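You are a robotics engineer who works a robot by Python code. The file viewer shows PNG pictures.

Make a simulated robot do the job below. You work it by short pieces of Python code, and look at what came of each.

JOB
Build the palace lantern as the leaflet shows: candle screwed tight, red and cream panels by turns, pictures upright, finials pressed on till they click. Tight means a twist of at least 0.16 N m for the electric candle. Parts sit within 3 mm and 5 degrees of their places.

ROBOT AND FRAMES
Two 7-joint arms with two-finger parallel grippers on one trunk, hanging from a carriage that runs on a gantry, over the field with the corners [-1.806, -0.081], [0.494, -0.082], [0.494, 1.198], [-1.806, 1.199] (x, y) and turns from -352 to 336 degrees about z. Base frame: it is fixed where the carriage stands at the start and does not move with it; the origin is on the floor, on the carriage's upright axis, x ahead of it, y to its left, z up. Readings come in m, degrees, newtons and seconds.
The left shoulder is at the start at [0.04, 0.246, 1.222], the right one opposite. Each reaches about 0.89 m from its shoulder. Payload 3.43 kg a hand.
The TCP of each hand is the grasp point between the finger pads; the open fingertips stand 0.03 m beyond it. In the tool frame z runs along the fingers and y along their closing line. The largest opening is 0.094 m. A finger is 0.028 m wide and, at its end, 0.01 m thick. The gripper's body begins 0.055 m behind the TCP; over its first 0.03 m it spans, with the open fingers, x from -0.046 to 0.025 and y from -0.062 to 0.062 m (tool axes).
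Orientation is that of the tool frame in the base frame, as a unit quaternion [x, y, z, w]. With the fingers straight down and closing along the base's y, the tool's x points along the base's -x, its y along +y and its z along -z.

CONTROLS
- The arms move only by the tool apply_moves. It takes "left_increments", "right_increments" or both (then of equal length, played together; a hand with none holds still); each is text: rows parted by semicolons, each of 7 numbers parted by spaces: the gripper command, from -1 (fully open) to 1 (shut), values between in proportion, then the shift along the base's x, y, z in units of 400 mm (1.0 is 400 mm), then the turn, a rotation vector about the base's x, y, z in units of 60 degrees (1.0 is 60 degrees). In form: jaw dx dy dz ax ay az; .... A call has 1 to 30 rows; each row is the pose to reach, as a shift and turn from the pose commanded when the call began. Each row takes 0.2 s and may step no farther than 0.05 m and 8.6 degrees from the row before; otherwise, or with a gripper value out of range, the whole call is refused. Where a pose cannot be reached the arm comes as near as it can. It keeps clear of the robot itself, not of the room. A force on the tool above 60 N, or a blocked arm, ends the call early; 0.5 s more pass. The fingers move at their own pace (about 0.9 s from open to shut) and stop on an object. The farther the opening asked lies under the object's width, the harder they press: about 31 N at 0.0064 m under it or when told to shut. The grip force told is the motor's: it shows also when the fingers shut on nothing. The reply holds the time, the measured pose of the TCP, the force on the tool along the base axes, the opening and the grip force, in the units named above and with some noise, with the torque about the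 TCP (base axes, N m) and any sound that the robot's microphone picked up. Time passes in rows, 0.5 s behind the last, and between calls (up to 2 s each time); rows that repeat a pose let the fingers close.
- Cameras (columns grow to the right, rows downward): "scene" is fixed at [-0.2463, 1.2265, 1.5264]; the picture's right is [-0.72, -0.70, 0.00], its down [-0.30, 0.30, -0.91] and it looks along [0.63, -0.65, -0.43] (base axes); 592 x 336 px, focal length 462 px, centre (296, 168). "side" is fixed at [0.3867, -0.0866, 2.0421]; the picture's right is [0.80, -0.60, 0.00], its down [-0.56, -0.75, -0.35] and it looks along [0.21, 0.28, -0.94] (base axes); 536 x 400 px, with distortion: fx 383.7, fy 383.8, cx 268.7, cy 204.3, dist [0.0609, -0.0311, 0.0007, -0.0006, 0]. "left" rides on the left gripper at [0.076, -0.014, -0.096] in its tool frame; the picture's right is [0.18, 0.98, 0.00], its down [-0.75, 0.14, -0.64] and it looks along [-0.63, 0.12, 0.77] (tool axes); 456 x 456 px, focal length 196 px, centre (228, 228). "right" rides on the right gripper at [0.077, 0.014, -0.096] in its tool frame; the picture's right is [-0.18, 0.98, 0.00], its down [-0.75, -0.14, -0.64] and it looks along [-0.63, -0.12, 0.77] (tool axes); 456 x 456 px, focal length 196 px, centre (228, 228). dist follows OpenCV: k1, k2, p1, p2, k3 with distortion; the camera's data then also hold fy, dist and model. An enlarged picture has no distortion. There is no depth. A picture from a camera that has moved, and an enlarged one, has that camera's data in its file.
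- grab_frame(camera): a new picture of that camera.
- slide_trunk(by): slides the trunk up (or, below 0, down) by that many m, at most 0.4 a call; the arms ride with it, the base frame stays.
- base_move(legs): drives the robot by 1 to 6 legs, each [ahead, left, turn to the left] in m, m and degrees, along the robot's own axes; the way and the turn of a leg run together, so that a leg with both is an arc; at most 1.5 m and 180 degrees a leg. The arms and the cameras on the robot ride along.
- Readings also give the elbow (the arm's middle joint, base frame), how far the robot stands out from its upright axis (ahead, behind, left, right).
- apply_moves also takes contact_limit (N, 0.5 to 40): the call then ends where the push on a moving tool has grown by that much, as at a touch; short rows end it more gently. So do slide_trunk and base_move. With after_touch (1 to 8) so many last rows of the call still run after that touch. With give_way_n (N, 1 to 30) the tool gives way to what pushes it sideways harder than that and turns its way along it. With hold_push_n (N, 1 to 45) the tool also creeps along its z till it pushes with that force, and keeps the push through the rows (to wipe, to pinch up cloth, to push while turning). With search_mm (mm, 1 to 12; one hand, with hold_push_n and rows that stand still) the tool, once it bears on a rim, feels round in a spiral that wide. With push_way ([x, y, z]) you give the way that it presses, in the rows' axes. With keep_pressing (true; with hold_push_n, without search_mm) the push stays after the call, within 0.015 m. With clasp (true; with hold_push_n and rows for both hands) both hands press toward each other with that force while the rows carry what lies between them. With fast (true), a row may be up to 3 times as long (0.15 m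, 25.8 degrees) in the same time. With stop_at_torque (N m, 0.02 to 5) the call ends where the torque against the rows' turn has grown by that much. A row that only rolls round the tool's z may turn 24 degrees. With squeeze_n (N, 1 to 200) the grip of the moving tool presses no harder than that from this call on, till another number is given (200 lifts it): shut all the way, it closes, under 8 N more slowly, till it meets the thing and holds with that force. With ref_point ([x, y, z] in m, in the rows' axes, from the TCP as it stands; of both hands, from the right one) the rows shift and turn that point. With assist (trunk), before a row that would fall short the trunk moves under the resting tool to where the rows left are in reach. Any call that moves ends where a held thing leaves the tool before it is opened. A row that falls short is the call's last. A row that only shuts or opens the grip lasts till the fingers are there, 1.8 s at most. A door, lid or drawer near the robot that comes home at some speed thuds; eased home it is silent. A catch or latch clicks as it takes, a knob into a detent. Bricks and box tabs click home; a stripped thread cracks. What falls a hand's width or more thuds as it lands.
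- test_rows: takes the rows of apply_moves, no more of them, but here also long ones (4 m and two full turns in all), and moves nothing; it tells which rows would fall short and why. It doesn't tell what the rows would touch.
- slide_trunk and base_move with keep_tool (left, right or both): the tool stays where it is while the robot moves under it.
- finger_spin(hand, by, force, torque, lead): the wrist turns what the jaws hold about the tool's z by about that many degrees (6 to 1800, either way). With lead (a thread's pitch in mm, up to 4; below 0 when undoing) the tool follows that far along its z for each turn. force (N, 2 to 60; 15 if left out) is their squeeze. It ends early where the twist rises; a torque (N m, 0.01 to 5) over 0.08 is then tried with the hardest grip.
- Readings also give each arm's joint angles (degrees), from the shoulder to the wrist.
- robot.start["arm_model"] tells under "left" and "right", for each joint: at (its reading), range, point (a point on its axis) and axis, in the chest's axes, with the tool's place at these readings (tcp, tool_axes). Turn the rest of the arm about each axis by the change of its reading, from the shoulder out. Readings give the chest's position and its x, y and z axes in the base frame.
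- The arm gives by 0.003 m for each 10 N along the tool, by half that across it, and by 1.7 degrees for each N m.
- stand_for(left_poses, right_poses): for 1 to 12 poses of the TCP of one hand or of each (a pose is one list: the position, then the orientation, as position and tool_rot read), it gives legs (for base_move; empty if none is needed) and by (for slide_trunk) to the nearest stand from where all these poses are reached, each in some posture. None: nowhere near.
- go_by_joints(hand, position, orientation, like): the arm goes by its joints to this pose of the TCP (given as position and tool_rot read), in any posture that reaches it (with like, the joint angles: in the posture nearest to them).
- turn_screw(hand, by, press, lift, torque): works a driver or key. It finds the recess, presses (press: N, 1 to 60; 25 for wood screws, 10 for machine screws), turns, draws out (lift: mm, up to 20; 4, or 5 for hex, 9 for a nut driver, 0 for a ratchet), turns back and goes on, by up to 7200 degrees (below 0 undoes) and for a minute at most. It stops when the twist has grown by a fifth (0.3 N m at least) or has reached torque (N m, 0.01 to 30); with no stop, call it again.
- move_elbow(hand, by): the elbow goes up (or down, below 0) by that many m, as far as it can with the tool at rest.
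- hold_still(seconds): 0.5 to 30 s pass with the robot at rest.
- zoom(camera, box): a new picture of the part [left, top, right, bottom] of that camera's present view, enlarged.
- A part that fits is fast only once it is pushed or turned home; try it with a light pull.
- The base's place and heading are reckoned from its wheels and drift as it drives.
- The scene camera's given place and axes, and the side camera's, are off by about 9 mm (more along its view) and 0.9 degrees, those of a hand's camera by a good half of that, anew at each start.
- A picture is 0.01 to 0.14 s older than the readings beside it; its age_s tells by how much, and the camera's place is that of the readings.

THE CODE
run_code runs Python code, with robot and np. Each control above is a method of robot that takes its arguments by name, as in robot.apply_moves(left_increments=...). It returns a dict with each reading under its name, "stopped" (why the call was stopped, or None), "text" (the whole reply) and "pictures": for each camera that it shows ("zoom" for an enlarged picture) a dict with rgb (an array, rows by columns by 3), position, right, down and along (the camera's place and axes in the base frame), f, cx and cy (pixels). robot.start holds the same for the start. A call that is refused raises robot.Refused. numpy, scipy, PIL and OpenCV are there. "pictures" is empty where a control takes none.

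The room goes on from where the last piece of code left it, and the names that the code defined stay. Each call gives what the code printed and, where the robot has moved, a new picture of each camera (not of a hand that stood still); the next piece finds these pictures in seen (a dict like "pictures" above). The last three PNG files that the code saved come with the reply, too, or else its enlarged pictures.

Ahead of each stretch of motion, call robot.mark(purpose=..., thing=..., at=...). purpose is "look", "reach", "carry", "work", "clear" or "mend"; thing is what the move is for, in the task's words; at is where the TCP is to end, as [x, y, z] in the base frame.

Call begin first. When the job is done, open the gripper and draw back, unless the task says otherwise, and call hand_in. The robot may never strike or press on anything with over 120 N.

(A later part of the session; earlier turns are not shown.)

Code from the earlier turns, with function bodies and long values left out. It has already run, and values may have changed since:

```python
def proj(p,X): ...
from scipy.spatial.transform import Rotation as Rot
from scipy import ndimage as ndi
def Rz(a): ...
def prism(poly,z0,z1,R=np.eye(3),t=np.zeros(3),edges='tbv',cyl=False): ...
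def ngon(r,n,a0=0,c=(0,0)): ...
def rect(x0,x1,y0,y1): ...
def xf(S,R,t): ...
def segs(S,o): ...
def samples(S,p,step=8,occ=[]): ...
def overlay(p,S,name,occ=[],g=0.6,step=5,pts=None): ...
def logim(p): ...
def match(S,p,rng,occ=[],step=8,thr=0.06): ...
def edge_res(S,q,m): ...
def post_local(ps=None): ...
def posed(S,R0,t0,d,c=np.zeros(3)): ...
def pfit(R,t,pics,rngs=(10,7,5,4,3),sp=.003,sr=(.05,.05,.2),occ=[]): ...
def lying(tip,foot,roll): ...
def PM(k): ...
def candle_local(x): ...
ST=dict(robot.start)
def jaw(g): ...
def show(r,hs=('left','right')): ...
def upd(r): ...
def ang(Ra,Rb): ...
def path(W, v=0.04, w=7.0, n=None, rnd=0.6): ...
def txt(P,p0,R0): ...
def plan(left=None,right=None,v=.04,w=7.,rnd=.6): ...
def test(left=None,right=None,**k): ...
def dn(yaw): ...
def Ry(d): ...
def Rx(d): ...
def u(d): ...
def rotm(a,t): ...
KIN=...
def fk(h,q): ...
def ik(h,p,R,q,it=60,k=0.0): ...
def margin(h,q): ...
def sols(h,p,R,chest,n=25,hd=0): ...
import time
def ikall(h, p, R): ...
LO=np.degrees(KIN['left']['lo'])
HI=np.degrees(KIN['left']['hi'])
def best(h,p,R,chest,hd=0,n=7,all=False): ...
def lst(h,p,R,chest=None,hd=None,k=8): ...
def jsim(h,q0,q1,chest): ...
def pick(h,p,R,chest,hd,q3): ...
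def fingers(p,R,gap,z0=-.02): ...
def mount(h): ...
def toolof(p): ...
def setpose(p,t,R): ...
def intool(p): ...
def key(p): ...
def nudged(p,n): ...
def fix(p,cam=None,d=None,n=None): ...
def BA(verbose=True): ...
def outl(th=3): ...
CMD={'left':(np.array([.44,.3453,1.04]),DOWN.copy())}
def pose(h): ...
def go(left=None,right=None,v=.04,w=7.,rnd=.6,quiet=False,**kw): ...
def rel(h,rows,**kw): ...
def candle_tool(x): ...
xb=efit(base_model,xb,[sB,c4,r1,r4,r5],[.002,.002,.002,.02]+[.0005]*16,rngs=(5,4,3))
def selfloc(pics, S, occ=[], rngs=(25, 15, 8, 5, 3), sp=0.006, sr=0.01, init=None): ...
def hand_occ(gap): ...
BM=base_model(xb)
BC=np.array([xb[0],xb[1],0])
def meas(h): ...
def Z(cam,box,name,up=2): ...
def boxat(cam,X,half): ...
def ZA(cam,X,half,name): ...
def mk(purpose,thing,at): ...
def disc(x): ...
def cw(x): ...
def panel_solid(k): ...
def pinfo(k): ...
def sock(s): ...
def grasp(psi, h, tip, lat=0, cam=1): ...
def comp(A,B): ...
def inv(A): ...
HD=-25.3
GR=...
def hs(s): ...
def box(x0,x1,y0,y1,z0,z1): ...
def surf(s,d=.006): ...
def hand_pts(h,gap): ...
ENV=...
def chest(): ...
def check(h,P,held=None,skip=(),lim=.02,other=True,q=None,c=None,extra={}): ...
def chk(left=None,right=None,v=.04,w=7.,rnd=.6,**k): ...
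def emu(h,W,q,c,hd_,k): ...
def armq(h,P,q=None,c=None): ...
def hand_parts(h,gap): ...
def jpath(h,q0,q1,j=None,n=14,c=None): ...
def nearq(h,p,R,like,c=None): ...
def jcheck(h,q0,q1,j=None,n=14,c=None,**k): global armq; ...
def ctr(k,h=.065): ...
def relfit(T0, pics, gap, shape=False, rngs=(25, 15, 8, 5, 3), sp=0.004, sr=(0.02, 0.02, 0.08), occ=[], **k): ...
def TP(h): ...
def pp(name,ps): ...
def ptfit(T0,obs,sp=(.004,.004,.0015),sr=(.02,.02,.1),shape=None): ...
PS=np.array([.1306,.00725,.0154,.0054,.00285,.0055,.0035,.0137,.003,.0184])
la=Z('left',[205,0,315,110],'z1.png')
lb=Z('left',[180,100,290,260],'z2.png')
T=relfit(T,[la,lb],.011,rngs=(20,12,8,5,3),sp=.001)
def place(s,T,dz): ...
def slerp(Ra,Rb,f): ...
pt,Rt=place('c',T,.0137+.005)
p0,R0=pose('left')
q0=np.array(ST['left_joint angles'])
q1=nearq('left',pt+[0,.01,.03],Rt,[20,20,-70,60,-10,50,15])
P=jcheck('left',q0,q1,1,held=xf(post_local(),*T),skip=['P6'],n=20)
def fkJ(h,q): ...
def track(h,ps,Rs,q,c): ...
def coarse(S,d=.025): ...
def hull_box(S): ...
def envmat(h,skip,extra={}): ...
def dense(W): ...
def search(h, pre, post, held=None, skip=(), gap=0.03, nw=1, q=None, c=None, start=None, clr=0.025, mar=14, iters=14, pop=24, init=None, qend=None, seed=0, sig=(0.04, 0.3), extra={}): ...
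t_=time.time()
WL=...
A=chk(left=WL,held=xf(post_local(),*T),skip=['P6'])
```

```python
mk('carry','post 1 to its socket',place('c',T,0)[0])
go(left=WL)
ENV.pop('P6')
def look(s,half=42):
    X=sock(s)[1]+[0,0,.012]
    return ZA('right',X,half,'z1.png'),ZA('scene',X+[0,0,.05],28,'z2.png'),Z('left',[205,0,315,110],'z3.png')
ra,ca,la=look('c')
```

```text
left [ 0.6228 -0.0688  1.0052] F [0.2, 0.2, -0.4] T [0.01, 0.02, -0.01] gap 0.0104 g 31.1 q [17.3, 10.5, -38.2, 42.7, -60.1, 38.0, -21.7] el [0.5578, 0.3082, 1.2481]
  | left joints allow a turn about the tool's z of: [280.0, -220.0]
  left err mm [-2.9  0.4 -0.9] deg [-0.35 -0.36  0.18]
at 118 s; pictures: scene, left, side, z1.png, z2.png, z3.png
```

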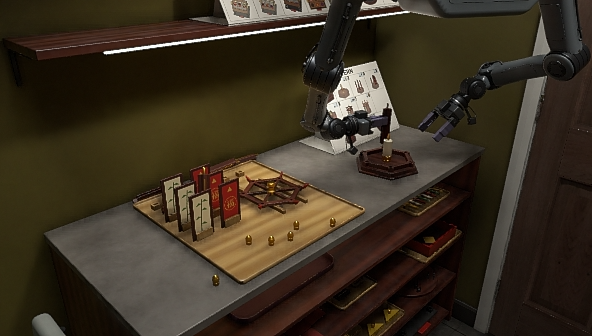

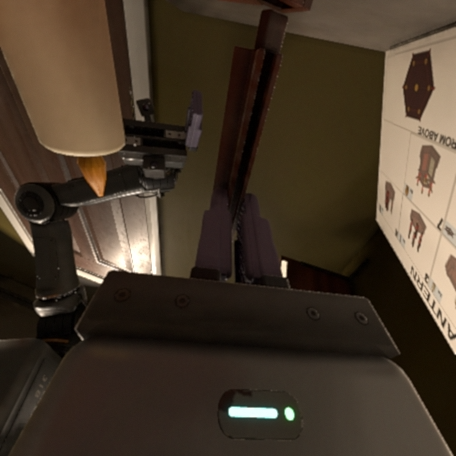

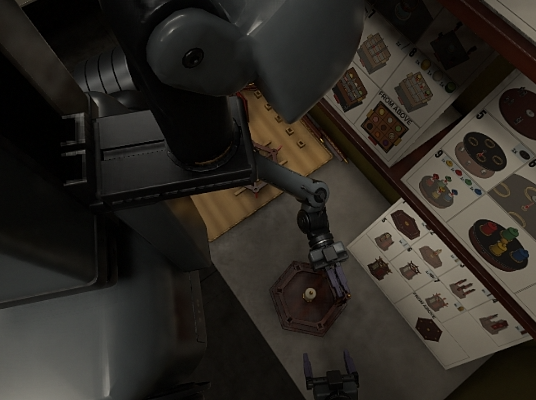

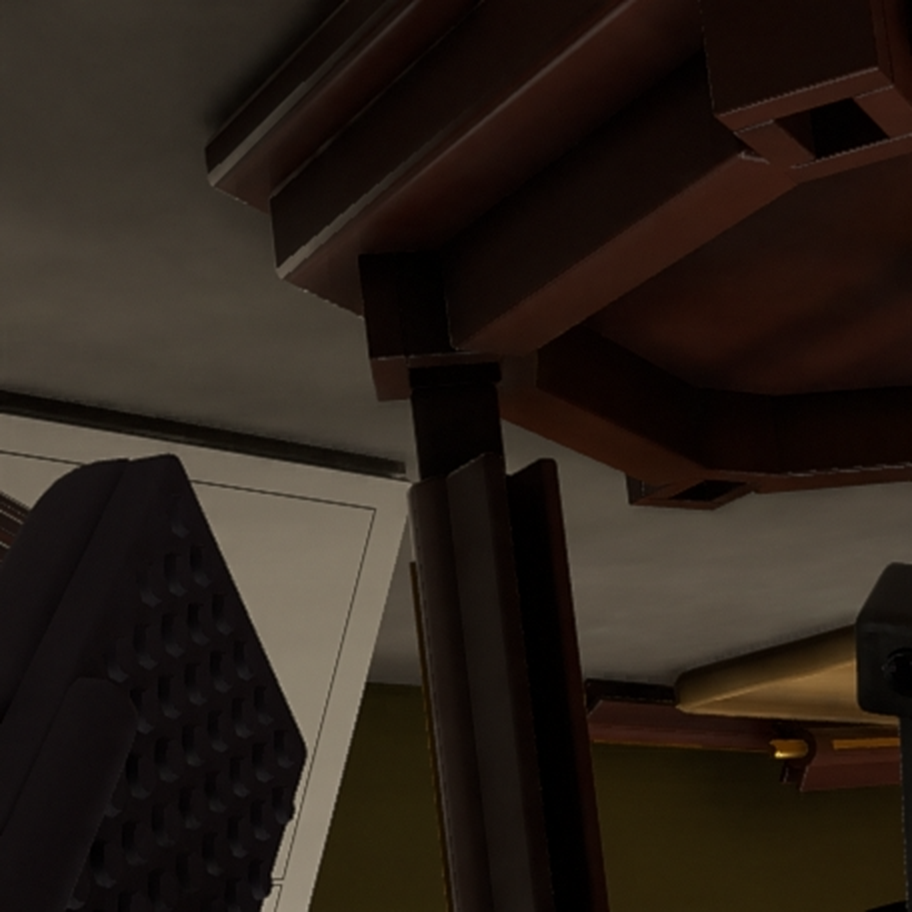

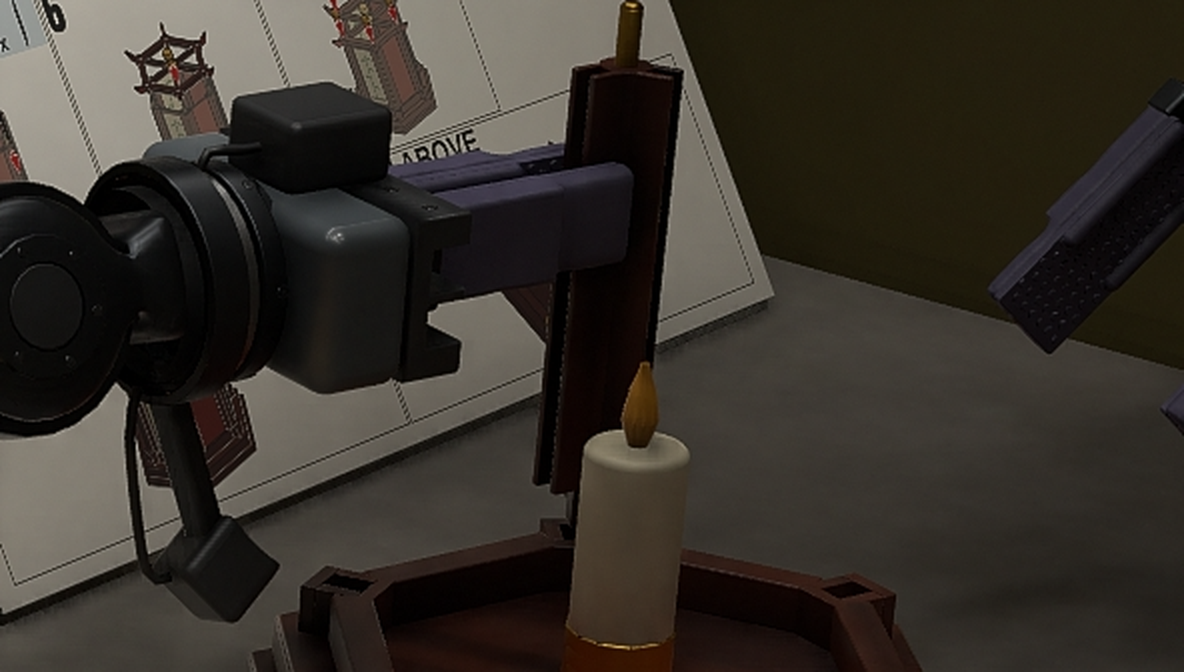

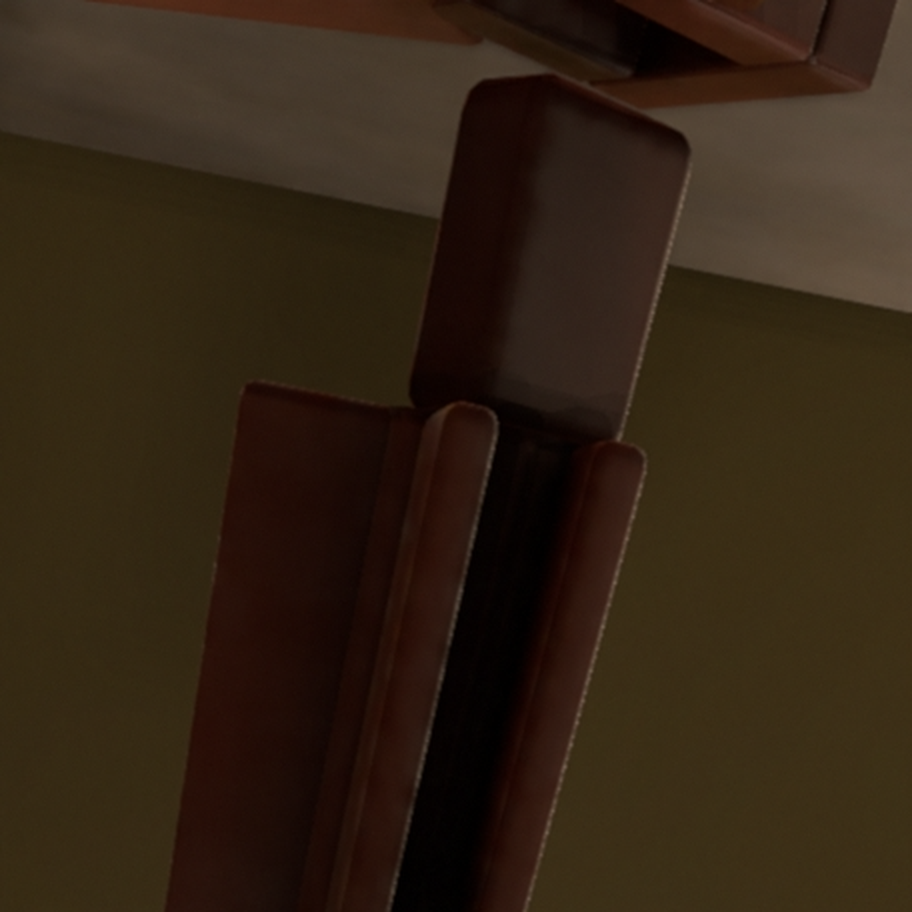

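```python
def cam_moved(q,n,piv):
    R=Rot.from_rotvec(n[3:]).as_matrix();o=dict(q);o['position']=piv+R@(q['position']-piv)+n[:3]
    for k in('right','down','along'):o[k]=R@q[k]
    return o
def match_q(S,p,q,rng,occ):
    global fix
    f=fix;fix=lambda p_:q
    try:return match(S,p,rng,occ)
    finally:fix=f
def overlay_q(p,q,S,name,occ=[],g=.5):
    global fix
    f=fix;fix=lambda p_:q
    try:overlay(p,S,name,occ,g)
    finally:fix=f
def jfit(obj,sig,groups,static,occ=[],rngs=(12,8,5,3),wt=.3,x0=None,verbose=True):
    # obj(x)->solids; groups: (pics, sigma_t, sigma_r); each group of pictures may shift as one
    sig=np.array(sig,float);n=len(sig);sg=np.r_[sig,np.concatenate([[g[1]]*3+[g[2]]*3 for g in groups])];y=np.zeros(len(sg))
    Q=[[fix(p) for p in g[0]] for g in groups];piv=[toolof(g[0][0])[0] if g[0][0]['cam'] in('left','right') else q[0]['position'] for g,q in zip(groups,Q)]
    def cams(x):return [[cam_moved(q,x[n+6*i:n+6*i+6],piv[i]) for q in qs] for i,qs in enumerate(Q)]
    for rng in rngs:
        x=y*sg;O=obj(x[:n]);C=cams(x);M=[]
        for i,g in enumerate(groups):
            for j,p in enumerate(g[0]):
                q=C[i][j];rr=max(3,rng*min(1.5,q['f']/np.linalg.norm(O[0]['B'][0]-q['position'])/8000))
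                for kind,S,oc in(('o',O,static+occ),('s',static,O+occ)):
                    if not S:continue
                    try:m=match_q(S,p,q,rr,oc)
                    except Exception as e:continue
                    if len(m[0])<4:continue
                    if kind=='s':E=segs(S,q['position']);P=E[m[0],0]+(E[m[0],1]-E[m[0],0])*m[1][:,None]
                    else:P=None
                    M.append((i,j,kind,m,P,rr))
        def parts(y):
            x=y*sg;O=obj(x[:n]);C=cams(x)
            return [edge_res(O,C[i][j],m) if kind=='o' else((proj(C[i][j],P)-m[2])*m[3]).sum(1) for i,j,kind,m,P,rr in M]
        for it in range(3):
            r0=parts(y);w=np.concatenate([wt*np.sqrt(m[3][4]/(1+(r/max(1,m[5]/3))**2)) for r,m in zip(r0,M)]);r0=np.concatenate(r0)
            if it==0:J=np.stack([(np.concatenate(parts(y+.01*e))-r0)/.01 if s>0 else 0*r0 for e,s in zip(np.eye(len(y)),sg)],1)
            A=J*w[:,None];H=A.T@A+np.eye(len(y));y=y-np.linalg.solve(H,A.T@(r0*w)+y)
    x=y*sg
    if verbose:print(' '.join('%s/%s n%d m%.1f'%(groups[m[0]][0][0]['cam'],m[2],len(r),np.median(np.abs(r))) for m,r in zip(M,parts(y))));print('  sd',(np.sqrt(np.diag(np.linalg.inv(H)))*sg)[:n]*1000)
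    C=cams(x);poses=[]
    for i,g in enumerate(groups):
        d=x[n+6*i:n+6*i+6];poses.append((piv[i]+d[:3],Rot.from_rotvec(d[3:]).as_matrix()@toolof(g[0][0])[1]) if g[0][0]['cam'] in('left','right') else d)
    return x[:n],C,poses
CAND=[dict(prism(ngon(.0152,24,0,BC[:2]),.889,.958,edges='v',cyl=True))]
BS=[s for s in BM[:-2]]+CAND
rw=ZA('right',BC+[0,0,.92],85,'z2.png')
tR,RR=selfloc([rw],BS,hand_occ(.094),sr=0.0003,rngs=(8,5,3));print(tR,meas('right')[0]);CMD['right']=(tR,RR)
def atpose(p,h=None):logim(p);return setpose(p,*pose(p['cam']))
def hocc(h,gap=None):t,R=pose(h);g=ST[h+'_finger_gap'] if gap is None else gap;return xf(hand_occ(g)+hand_parts(h,g)['body']+([] ),R,t)
sa=ZA('side',sock('c')[1]+[0,0,.05],34,'z2.png');lb=Z('left',[180,100,290,260],'z2.png');rb=ZA('right',sock('c')[1]+[0,0,.07],70,'z2.png')
W0=comp(TP('left'),T);W0=(W0[0],W0[1]+[0,0,.001])
def pobj(W0,c=np.zeros(3)):
    L=post_local();return lambda x:posed(L,*W0,x,c)[0]
G=[([atpose(ra),atpose(rb)],.0004,.001),([ca],.001,.0002),([sa],.001,.0002),([atpose(la),atpose(lb)],.0015,.004)]
x,C,ps_=jfit(pobj(W0),[.002]*3+[.01,.01,.03],G,BS,hocc('left')+hocc('right'),rngs=(16,12,8,5,3))
W=posed([],*W0,x)[1:]
def rep(W,s):
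    Rs,ts=sock(s);print('tenon end vs socket mm',(W[1]-W[0][:,2]*PS[7]-ts)*1000,'rot deg',Rot.from_matrix(W[0]@Rs.T).as_rotvec(degrees=True))
rep(W,'c');print('left',(ps_[3][0]-pose('left')[0])*1000,Rot.from_matrix(ps_[3][1]@pose('left')[1].T).as_rotvec(degrees=True))
S=xf(post_local(),*W)+BS
overlay_q(ra,C[0][0],S,'z1.png',g=.45);overlay_q(sa,C[2][0],S,'z2.png',hocc('left'));overlay_q(la,C[3][0],S,'z3.png',g=.45)
```

```text
n [962] med [0.93]
[ 0.4789 -0.1991  0.9807] [ 0.4779 -0.1981  0.9815]
right/o n390 m0.9 right/s n714 m1.0 right/o n386 m0.6 right/s n507 m0.7 scene/o n378 m1.0 scene/s n386 m0.6 side/o n210 m1.4 side/s n782 m0.7 left/o n435 m0.9 left/s n22 m1.9 left/o n381 m0.7
  sd [0.0953 0.1031 0.0648 1.2168 0.857  2.766 ]
tenon end vs socket mm [-0.7345 -0.9522  6.1404] rot deg [ 0.217  -0.3687  0.4502]
left [-0.9313 -0.1789  0.322 ] [-0.0245 -0.2607 -0.3081]
at 118 s; pictures: z1.png, z2.png, z3.png
```

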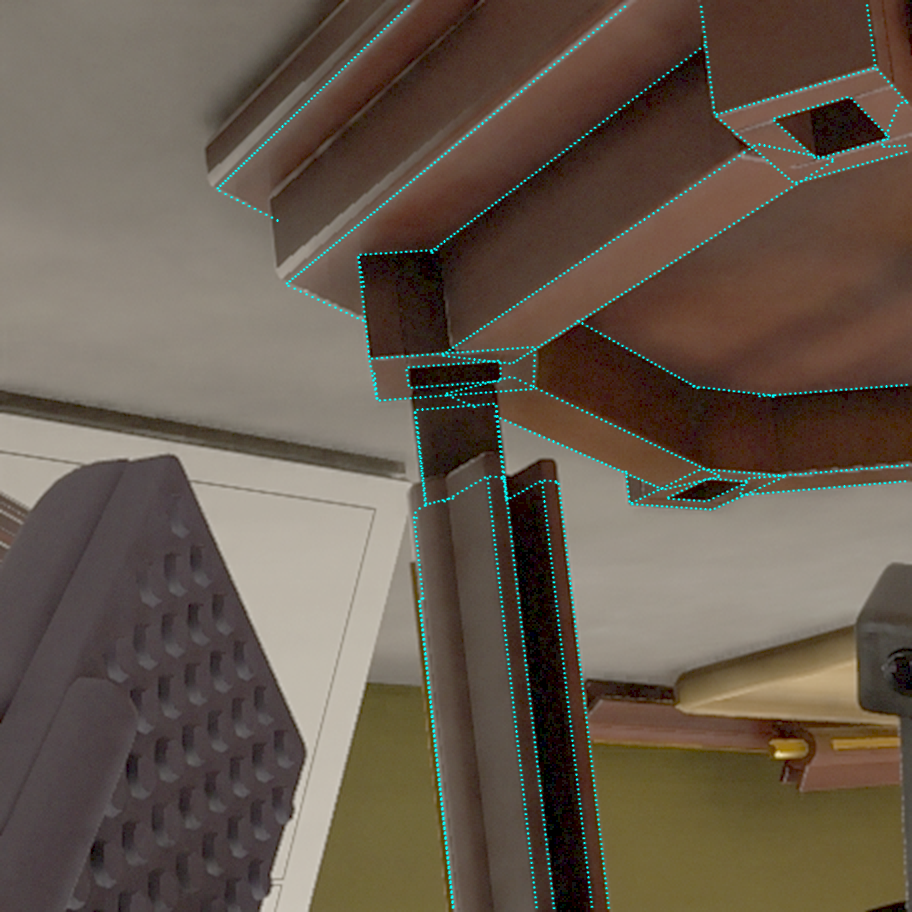

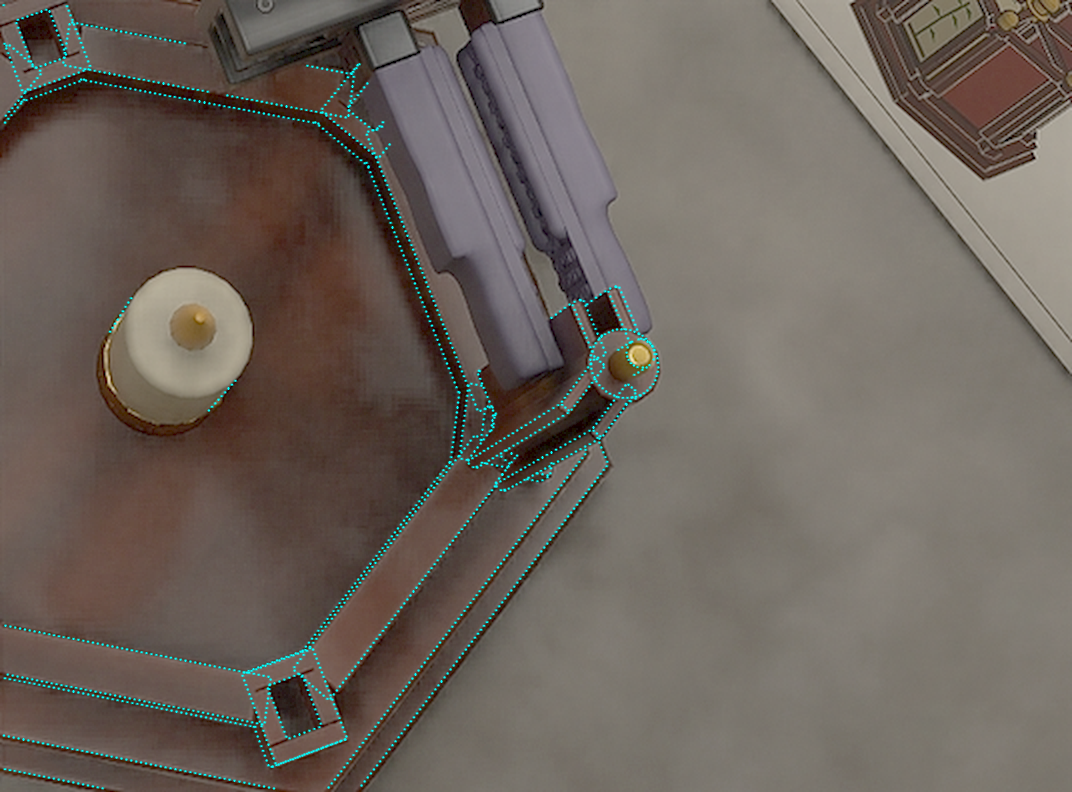

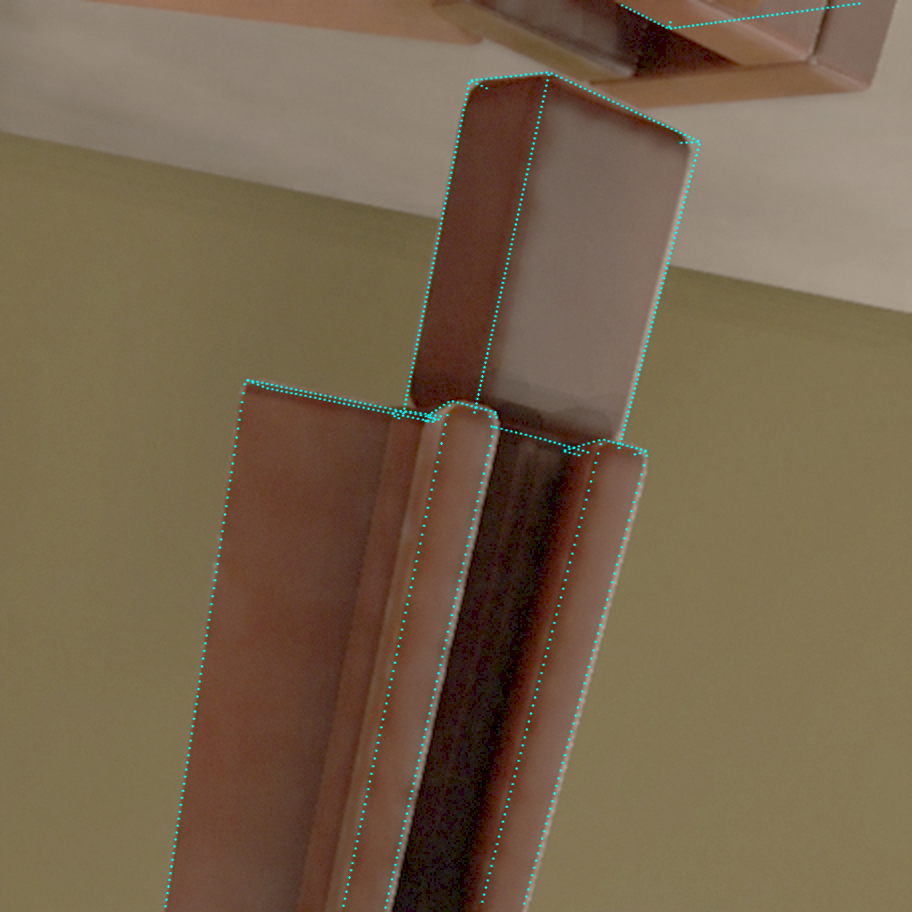

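```python
def gmap(p):
    if 'gx' not in p:
        L=ndi.gaussian_filter(logim(p),(1.2,1.2,0));p['gy'],p['gx']=np.gradient(L,axis=(0,1))
    return p['gx'],p['gy']
def scan(S,pics,qs,ds,occ=[]):
    # edge score of model S shifted by each of ds
    sc=np.zeros(len(ds))
    for p,q in zip(pics,qs):
        I,F,uv,N=samples(S,q,4,occ);E=segs(S,q['position']);P=E[I,0]+(E[I,1]-E[I,0])*F[:,None];gx,gy=gmap(p);h,w=gx.shape[:2]
        for k,d in enumerate(ds):
            a=np.round(proj(q,P+d)).astype(int);a[:,0]=np.clip(a[:,0],0,w-1);a[:,1]=np.clip(a[:,1],0,h-1)
            sc[k]+=np.minimum(np.linalg.norm(gx[a[:,1],a[:,0]]*N[:,:1]+gy[a[:,1],a[:,0]]*N[:,1:],axis=1),.3).sum()
    return sc
def grid(a,b,c,st=.0005):
    g=[np.arange(-v,v+1e-9,st) if v else np.zeros(1) for v in(a,b,c)];return np.stack(np.meshgrid(*g,indexing='ij'),-1).reshape(-1,3)
def inhand(T,pics,gap,sr=(.02,.02,.06),r=(.005,.002,.0),rngs=(12,8,5,3),sp=.001):
    I=[intool(p) for p in pics];ds=grid(*r,st=.0003);sc=scan(xf(post_local(),*T),I,[fix(p) for p in I],ds,hand_occ(gap));T=(T[0],T[1]+ds[sc.argmax()])
    c=np.array([0,0,.065]);x,C,_=jfit(pobj(T,c),[sp]*3+list(sr),[(I,0,0)],[],hand_occ(gap),rngs=rngs)
    return posed([],*T,x,c)[1:]
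def hover(s,T,wide=True,static=[],fixed=True,occ=[]):
    global ra,ca,sa,la,lb,rb,C
    X=sock(s)[1];ra=ZA('right',X+[0,0,.012],42,'z1.png');rb=ZA('right',X+[0,0,.07],70,'z2.png');ca=ZA('scene',X+[0,0,.06],30,'z2.png');sa=ZA('side',X+[0,0,.05],34,'z2.png')
    la=Z('left',[205,0,315,110],'z3.png');lb=Z('left',[180,100,290,260],'z2.png')
    T=inhand(T,[la,lb],ST['left_finger_gap']);W0=comp(TP('left'),T);oc=hocc('left')+hocc('right')+occ
    pics=[atpose(ra),atpose(rb),ca,sa];ds=grid(.003,.003,.005);sc=scan(xf(post_local(),*W0),pics,[fix(p) for p in pics],ds,oc+BS+static);d=ds[sc.argmax()];print('scan',d*1000)
    W0=(W0[0],W0[1]+d);CMD['left']=(pose('left')[0]+d,pose('left')[1])
    G=[([atpose(ra),atpose(rb)],.0004,.001),([ca],.001,.0002),([sa],.001,.0002),([atpose(la),atpose(lb)],.0015,.004)]
    x,C,ps_=jfit(pobj(W0),[.002]*3+[.01,.01,.03],G,BS+static,hocc('left')+hocc('right')+occ,rngs=(8,5,3))
    W=posed([],*W0,x)[1:];rep(W,s);CMD['left']=ps_[3];print('true-reading',(ps_[3][0]-meas('left')[0])*1000,Rot.from_matrix(ps_[3][1]@meas('left')[1].T).as_rotvec(degrees=True))
    S=xf(post_local(),*W)+BS+static
    overlay_q(ra,C[0][0],S,'z1.png',g=.45);overlay_q(sa,C[2][0],S,'z2.png',hocc('left'));overlay_q(la,C[3][0],S,'z3.png',g=.45)
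    T=comp(inv(TP('left')),W);print('grasp',inv(T)[1]);return T
T=hover('c',T)
```

```text
left/o n440 m1.1 left/o n365 m0.6
  sd [0.0273 0.0438 0.2666 2.5526 1.9884 1.7816]
scan [-1.5 -0.5 -2.5]
right/o n413 m0.9 right/s n679 m1.1 right/o n402 m0.6 right/s n490 m0.7 scene/o n394 m1.1 scene/s n447 m0.5 side/o n215 m1.2 side/s n770 m0.6 left/o n436 m1.0 left/s n132 m1.5 left/o n364 m0.6
  sd [0.0718 0.0986 0.0352 1.0907 0.7723 2.669 ]
tenon end vs socket mm [-2.4113 -2.3303  3.0896] rot deg [-0.2778  0.3531  0.6862]
true-reading [ 1.3696 -1.9029 -1.9962] [ 0.3212  0.7073 -0.4086]
grasp [-0.0164  0.03    0.089 ]
at 118 s; pictures: z1.png, z2.png, z3.png
```

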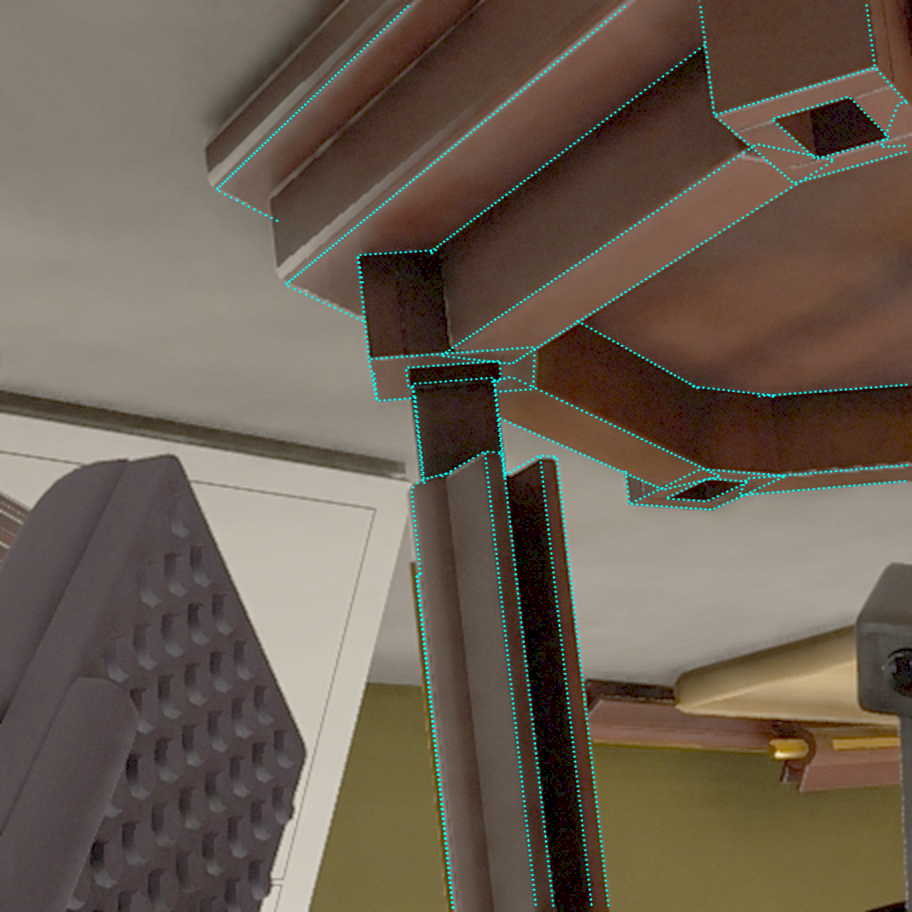

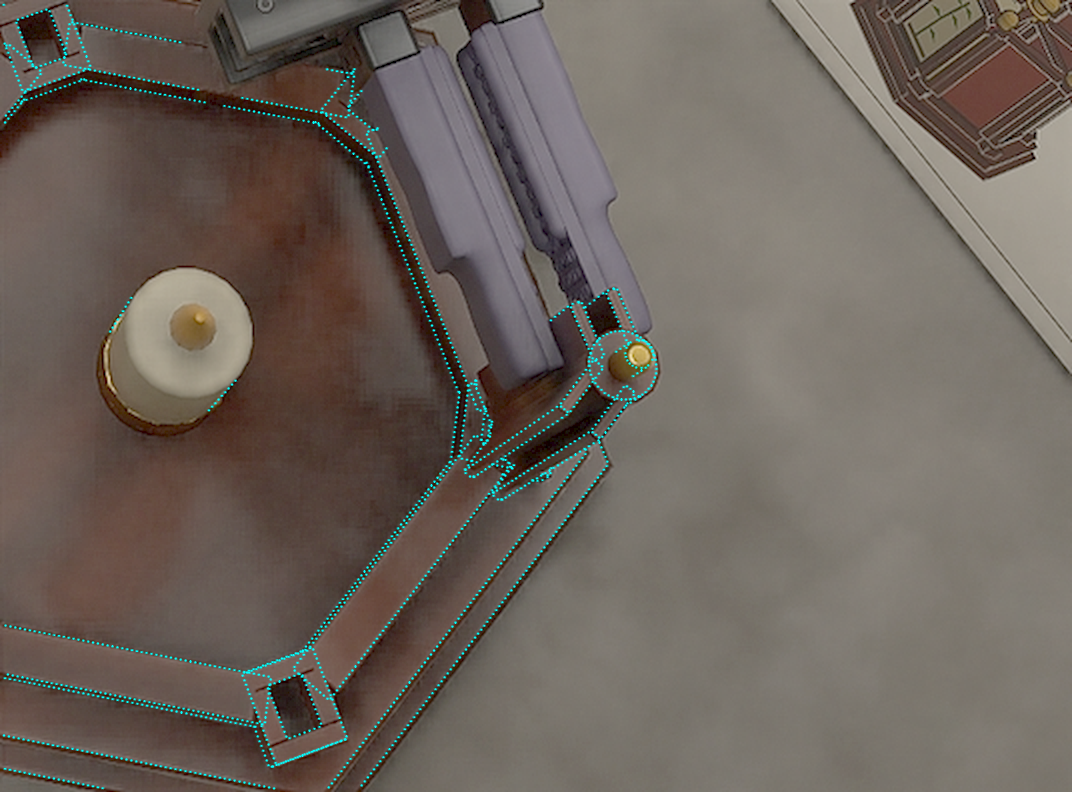

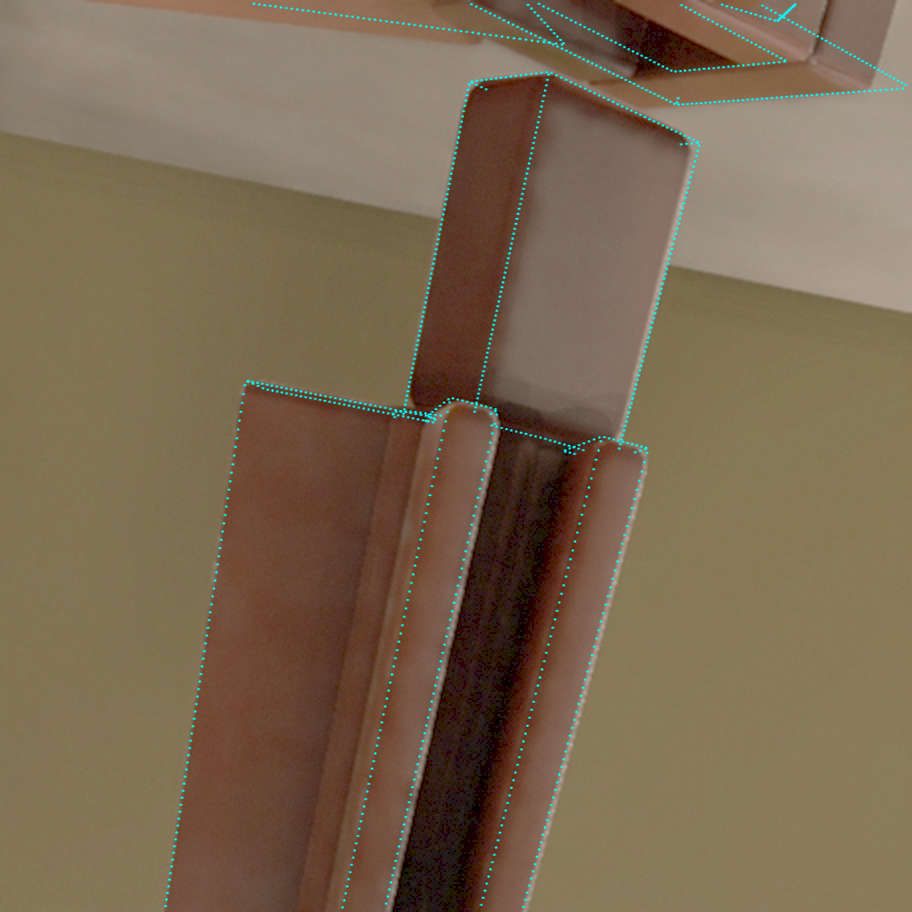

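```python
W=comp(TP('left'),T);S=xf(post_local(),*W)+BS
overlay_q(ca,C[1][0],S,'z1.png',hocc('left'),g=.45)
# socket seen from the left camera: scan the base in the tool frame
ds=grid(.005,.005,.002,st=.0003);sc=scan(BS,[la],[C[3][0]],ds,xf(post_local(),*W));i=np.argsort(-sc)[:6];print(ds[i]*1000,sc[i])
ds=grid(.005,.005,0,st=.0003)
for nm,p,q in(('scene',ca,C[1][0]),('side',sa,C[2][0]),('right',ra,C[0][0])):
    sc=scan(xf(post_local(),*W),[p],[q],ds,hocc('left')+BS);i=np.argsort(-sc)[:5];print(nm,(ds[i,:2]*1000).round(1).tolist(),sc[i].round(1))
print(ps_ if 0 else '')
```

```text
[[-2.9 -4.4 -0.2]
 [-2.6 -2.9  0.1]
 [-2.6 -1.1  0.4]
 [-2.   2.2  1. ]
 [-2.9 -2.9  0.1]
 [-2.3  0.4  0.7]] [86.4993 85.4413 85.2428 84.8384 84.5602 84.4965]
scene [[0.7, 0.7], [0.7, 0.1], [1.6, -0.5], [0.4, 1.0], [0.4, 1.3]] [195.4 195.4 194.9 194.9 194.9]
side [[0.1, 0.1], [0.1, -0.2], [-0.2, 0.1], [-0.2, -0.2], [0.1, 0.4]] [96.2 95.2 95.1 94.4 94.3]
right [[0.7, 0.7], [0.4, 0.4], [0.1, 0.1], [1.0, 1.0], [1.6, 1.6]] [240.9 240.8 240.1 239.  238.4]
at 118 s; pictures: z1.png
```

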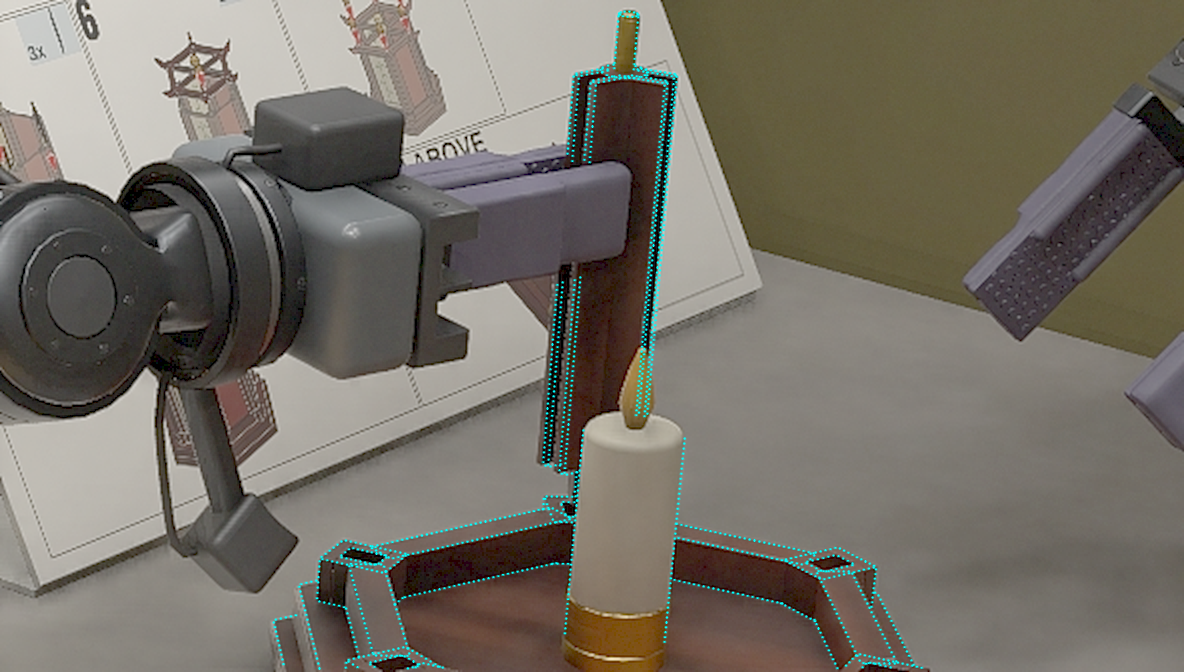

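```python
def rrect(a,b,r):
    k=r*.586;return [(a,-b+k),(a,b-k),(a-k,b),(-a+k,b),(-a,b-k),(-a,-b+k),(-a+k,-b),(a-k,-b)]
def post_local(ps=None):
    L,rc,fl,fo,fi,tr,tt,tl,rp,lp=PS if ps is None else ps
    S=[prism(ngon(rc,16),0,L,edges='tbv',cyl=True),dict(prism(rrect(tr,tt,.0012),-tl,0,edges='bv'),sil=True),prism(ngon(rp,12),L,L+lp-.001,edges='v',cyl=True)]
    for a in(120,-120):
        for y0,y1 in((fi,fo),(-fo,-fi)):S.append(prism(rect(.003,fl,y0,y1),0,L,Rz(np.radians(a))))
    S.append(prism(rect(rc-.001,rc+.0005,-.0012,.0012),.012,L-.012))
    return S
W=comp(TP('left'),T);d=np.array([.0017,.0015,0]);W0=(W[0],W[1]+d)
L0=(pose('left')[0]+d+np.array([.96,-.29,0])*.0,pose('left')[1])
def atp(p,P):logim(p);return setpose(p,*P)
G=[([atpose(ra),atpose(rb)],.0004,.001),([ca],.001,.0002),([sa],.001,.0002),([atp(la,L0),atp(lb,L0)],.0015,.004)]
P0=PS.copy();P0[5:7]=[.006,.004]
x,C,ps_=jfit(lambda x:posed(post_local(P0+x[6:]),*W0,x[:6])[0],[.002]*3+[.01,.01,.03]+[.0003]*10,G,BS,hocc('left')+hocc('right'),rngs=(8,6,4,3,3))
W=posed([],*W0,x[:6])[1:];rep(W,'c');print((P0+x[6:])*1000);print('true-reading',(ps_[3][0]-meas('left')[0])*1000,Rot.from_matrix(ps_[3][1]@meas('left')[1].T).as_rotvec(degrees=True),inv(comp(inv(ps_[3][::-1]),W))[1])
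print(ps_[1]*1000,ps_[2]*1000,(ps_[0][0]-pose('right')[0])*1000)
S=xf(post_local(P0+x[6:]),*W)+BS
overlay_q(ra,C[0][0],S,'z1.png',g=.45);overlay_q(ca,C[1][0],S,'z2.png',hocc('left'));overlay_q(la,C[3][0],S,'z3.png',g=.45)
```

```text
right/o n434 m0.8 right/s n691 m0.9 right/o n415 m0.5 right/s n498 m0.7 scene/o n389 m0.6 scene/s n447 m0.5 side/o n202 m1.1 side/s n768 m0.6 left/o n556 m1.3 left/s n227 m0.9 left/o n368 m1.3
  sd [0.0506 0.091  0.0581 0.9811 0.77   3.1699 0.1824 0.0592 0.0558 0.0267 0.0258 0.0297 0.0404 0.0547 0.2099 0.3   ]
tenon end vs socket mm [-0.5615 -1.0092  2.829 ] rot deg [ 0.168  -0.2475  0.8492]
[130.6083   7.2198  15.6998   5.5037   2.6388   5.7738   4.0447  13.6116   3.0066  18.4   ]
true-reading [ 2.2162  1.0751 -1.9337] [ 0.2089  0.0241 -0.3134] [-0.018   0.0318  0.0889]
[-0.2336  0.107  -0.4079  0.0058  0.0425  0.0035] [-0.3866 -0.1462  0.7164 -0.0136  0.0102  0.0022] [ 0.0452 -0.3729 -0.2193]
at 118 s; pictures: z1.png, z2.png, z3.png
```

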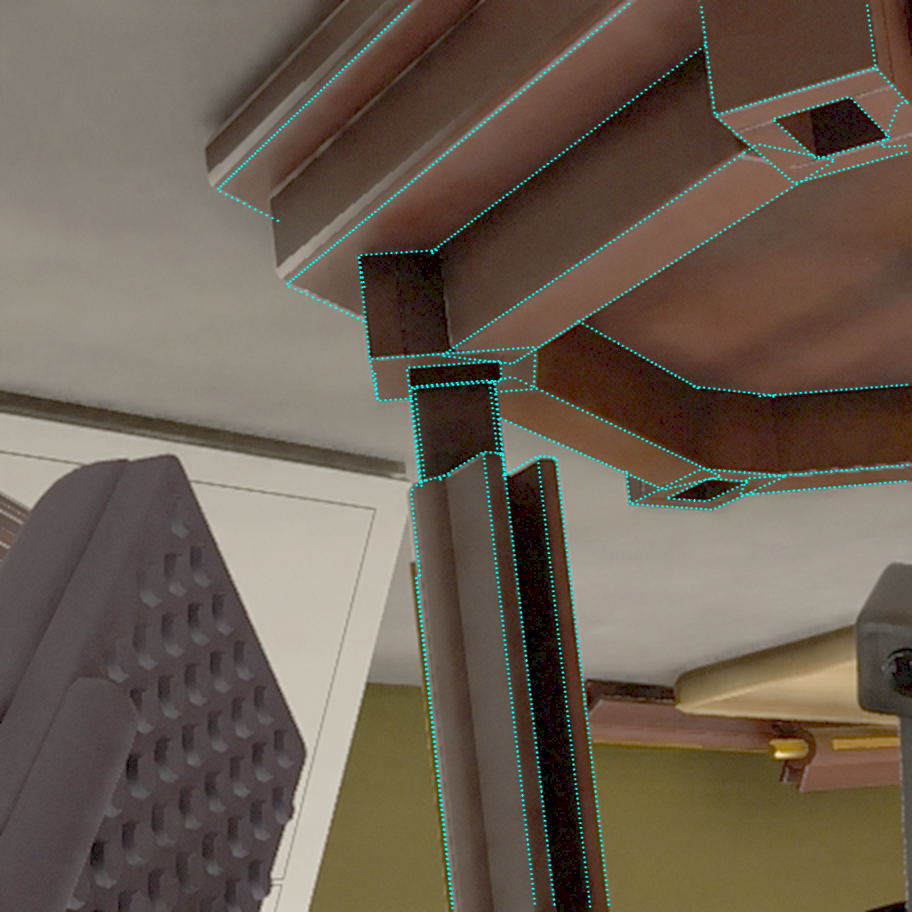

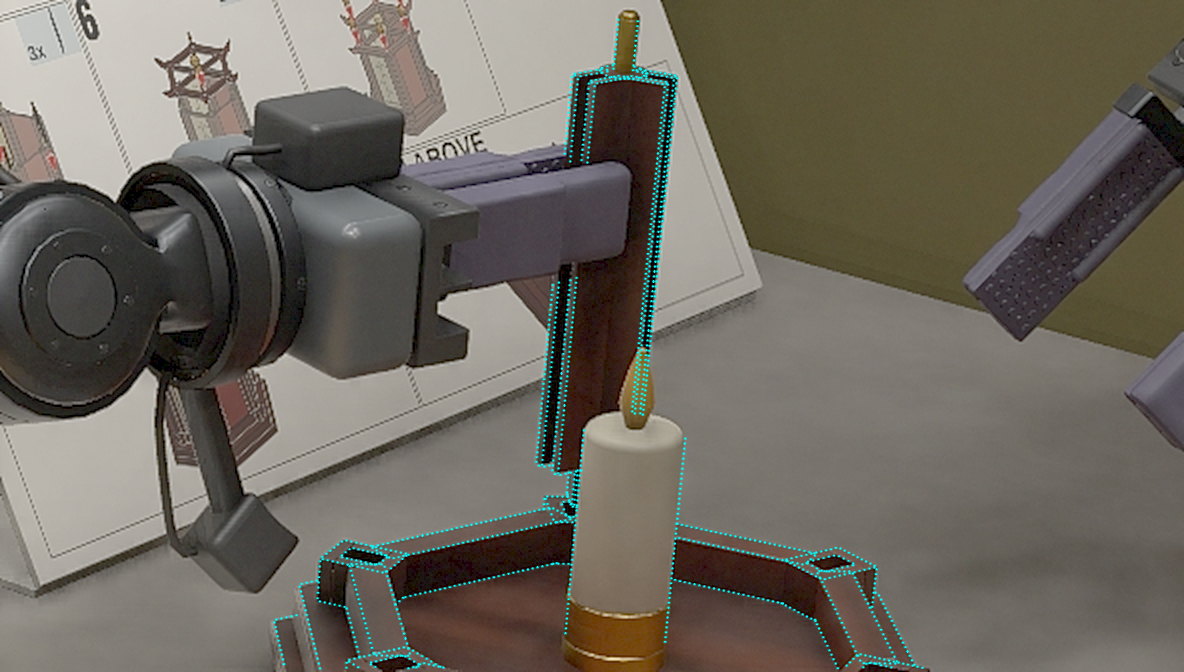

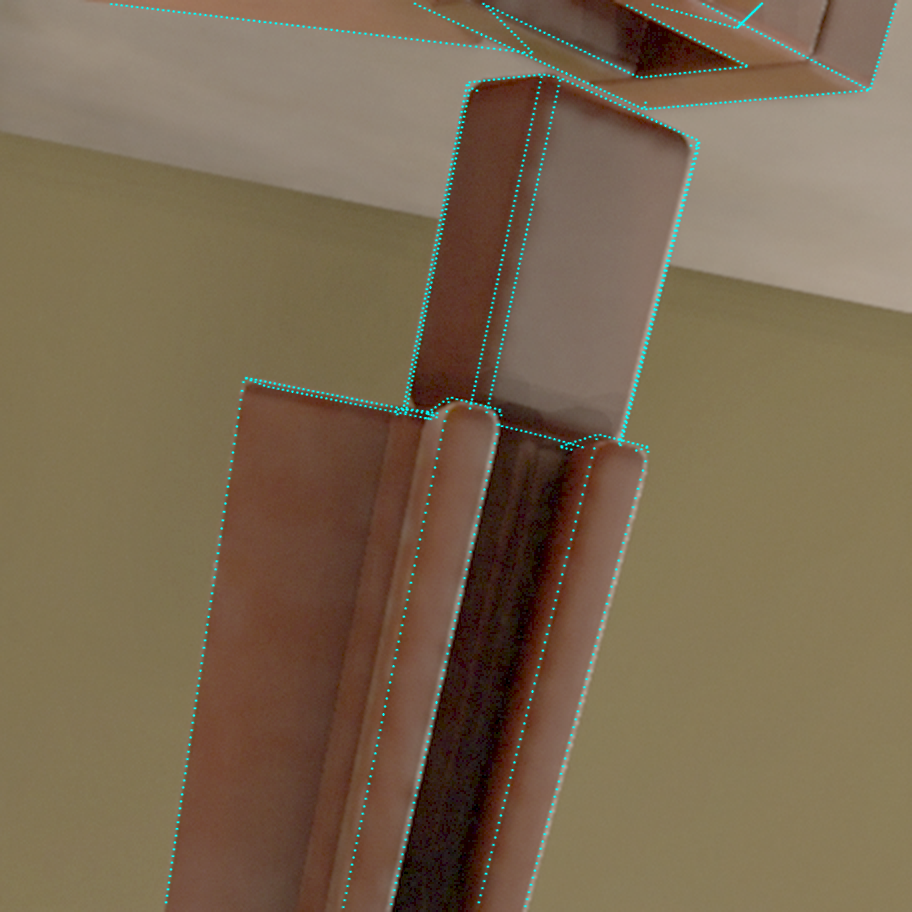

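```python
PS=P0+x[6:];PS[5:7]=[.0059,.004];CMD['left']=ps_[3];T=comp(inv(TP('left')),W)
def lower(s,T,lim=3,extra=.001):
    p,R=place(s,T,0);z0=pose('left')[0][2]-p[2];p0,R0=pose('left');w=Rot.from_matrix(R@R0.T).as_rotvec(degrees=True);d=p-p0;print('corr',d*1000,w)
    zs=[min(z0,max(z0-.001,PS[7]+.0015))]*2+list(np.linspace(PS[7]-.001,-extra,5))
    r=rel('left',[(None,[d[0],d[1],d[2]+z],w) for z in zs],contact_limit=lim);print('above seat (reading) mm',(meas('left')[0]+BIAS-p)*1000);return r
BIAS=pose('left')[0]-meas('left')[0]
r=lower('c',T)
ra=ZA('right',sock('c')[1]+[0,0,.012],42,'z1.png');overlay(atpose(ra),xf(post_local(),*sock('c')),'z1.png',occ=BS,g=.45)
la=Z('left',[205,0,315,110],'z2.png');overlay(intool(la),xf(post_local(),*T),'z2.png',g=.45)
```

```text
corr [  1.5213   1.1561 -16.676 ] [-0.168   0.2475 -0.8492]
STOPPED stopped in row 7 (left hand): the force on the tool changed by as much as was asked; the commanded pose now lies on the row's line, as far along as the tool got
left [ 0.6242 -0.0689  0.9888] F [-0.2, -1.0, -0.5] T [-0.04, -0.03, -0.03] gap 0.0104 g 30.8 q [24.0, 7.7, -47.8, 29.5, -59.6, 48.5, -24.2] el [0.5789, 0.2731, 1.2569]
  | left joints allow a turn about the tool's z of: [260.0, -200.0]
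  | stopped in row 7 (left hand): the force on the tool changed by as much as was asked; the commanded pose now lies on the row's line, as far along as the tool got
above seat (reading) mm [-0.1213 -1.2561  0.276 ]
at 120 s; pictures: scene, left, side, z1.png, z2.png
```

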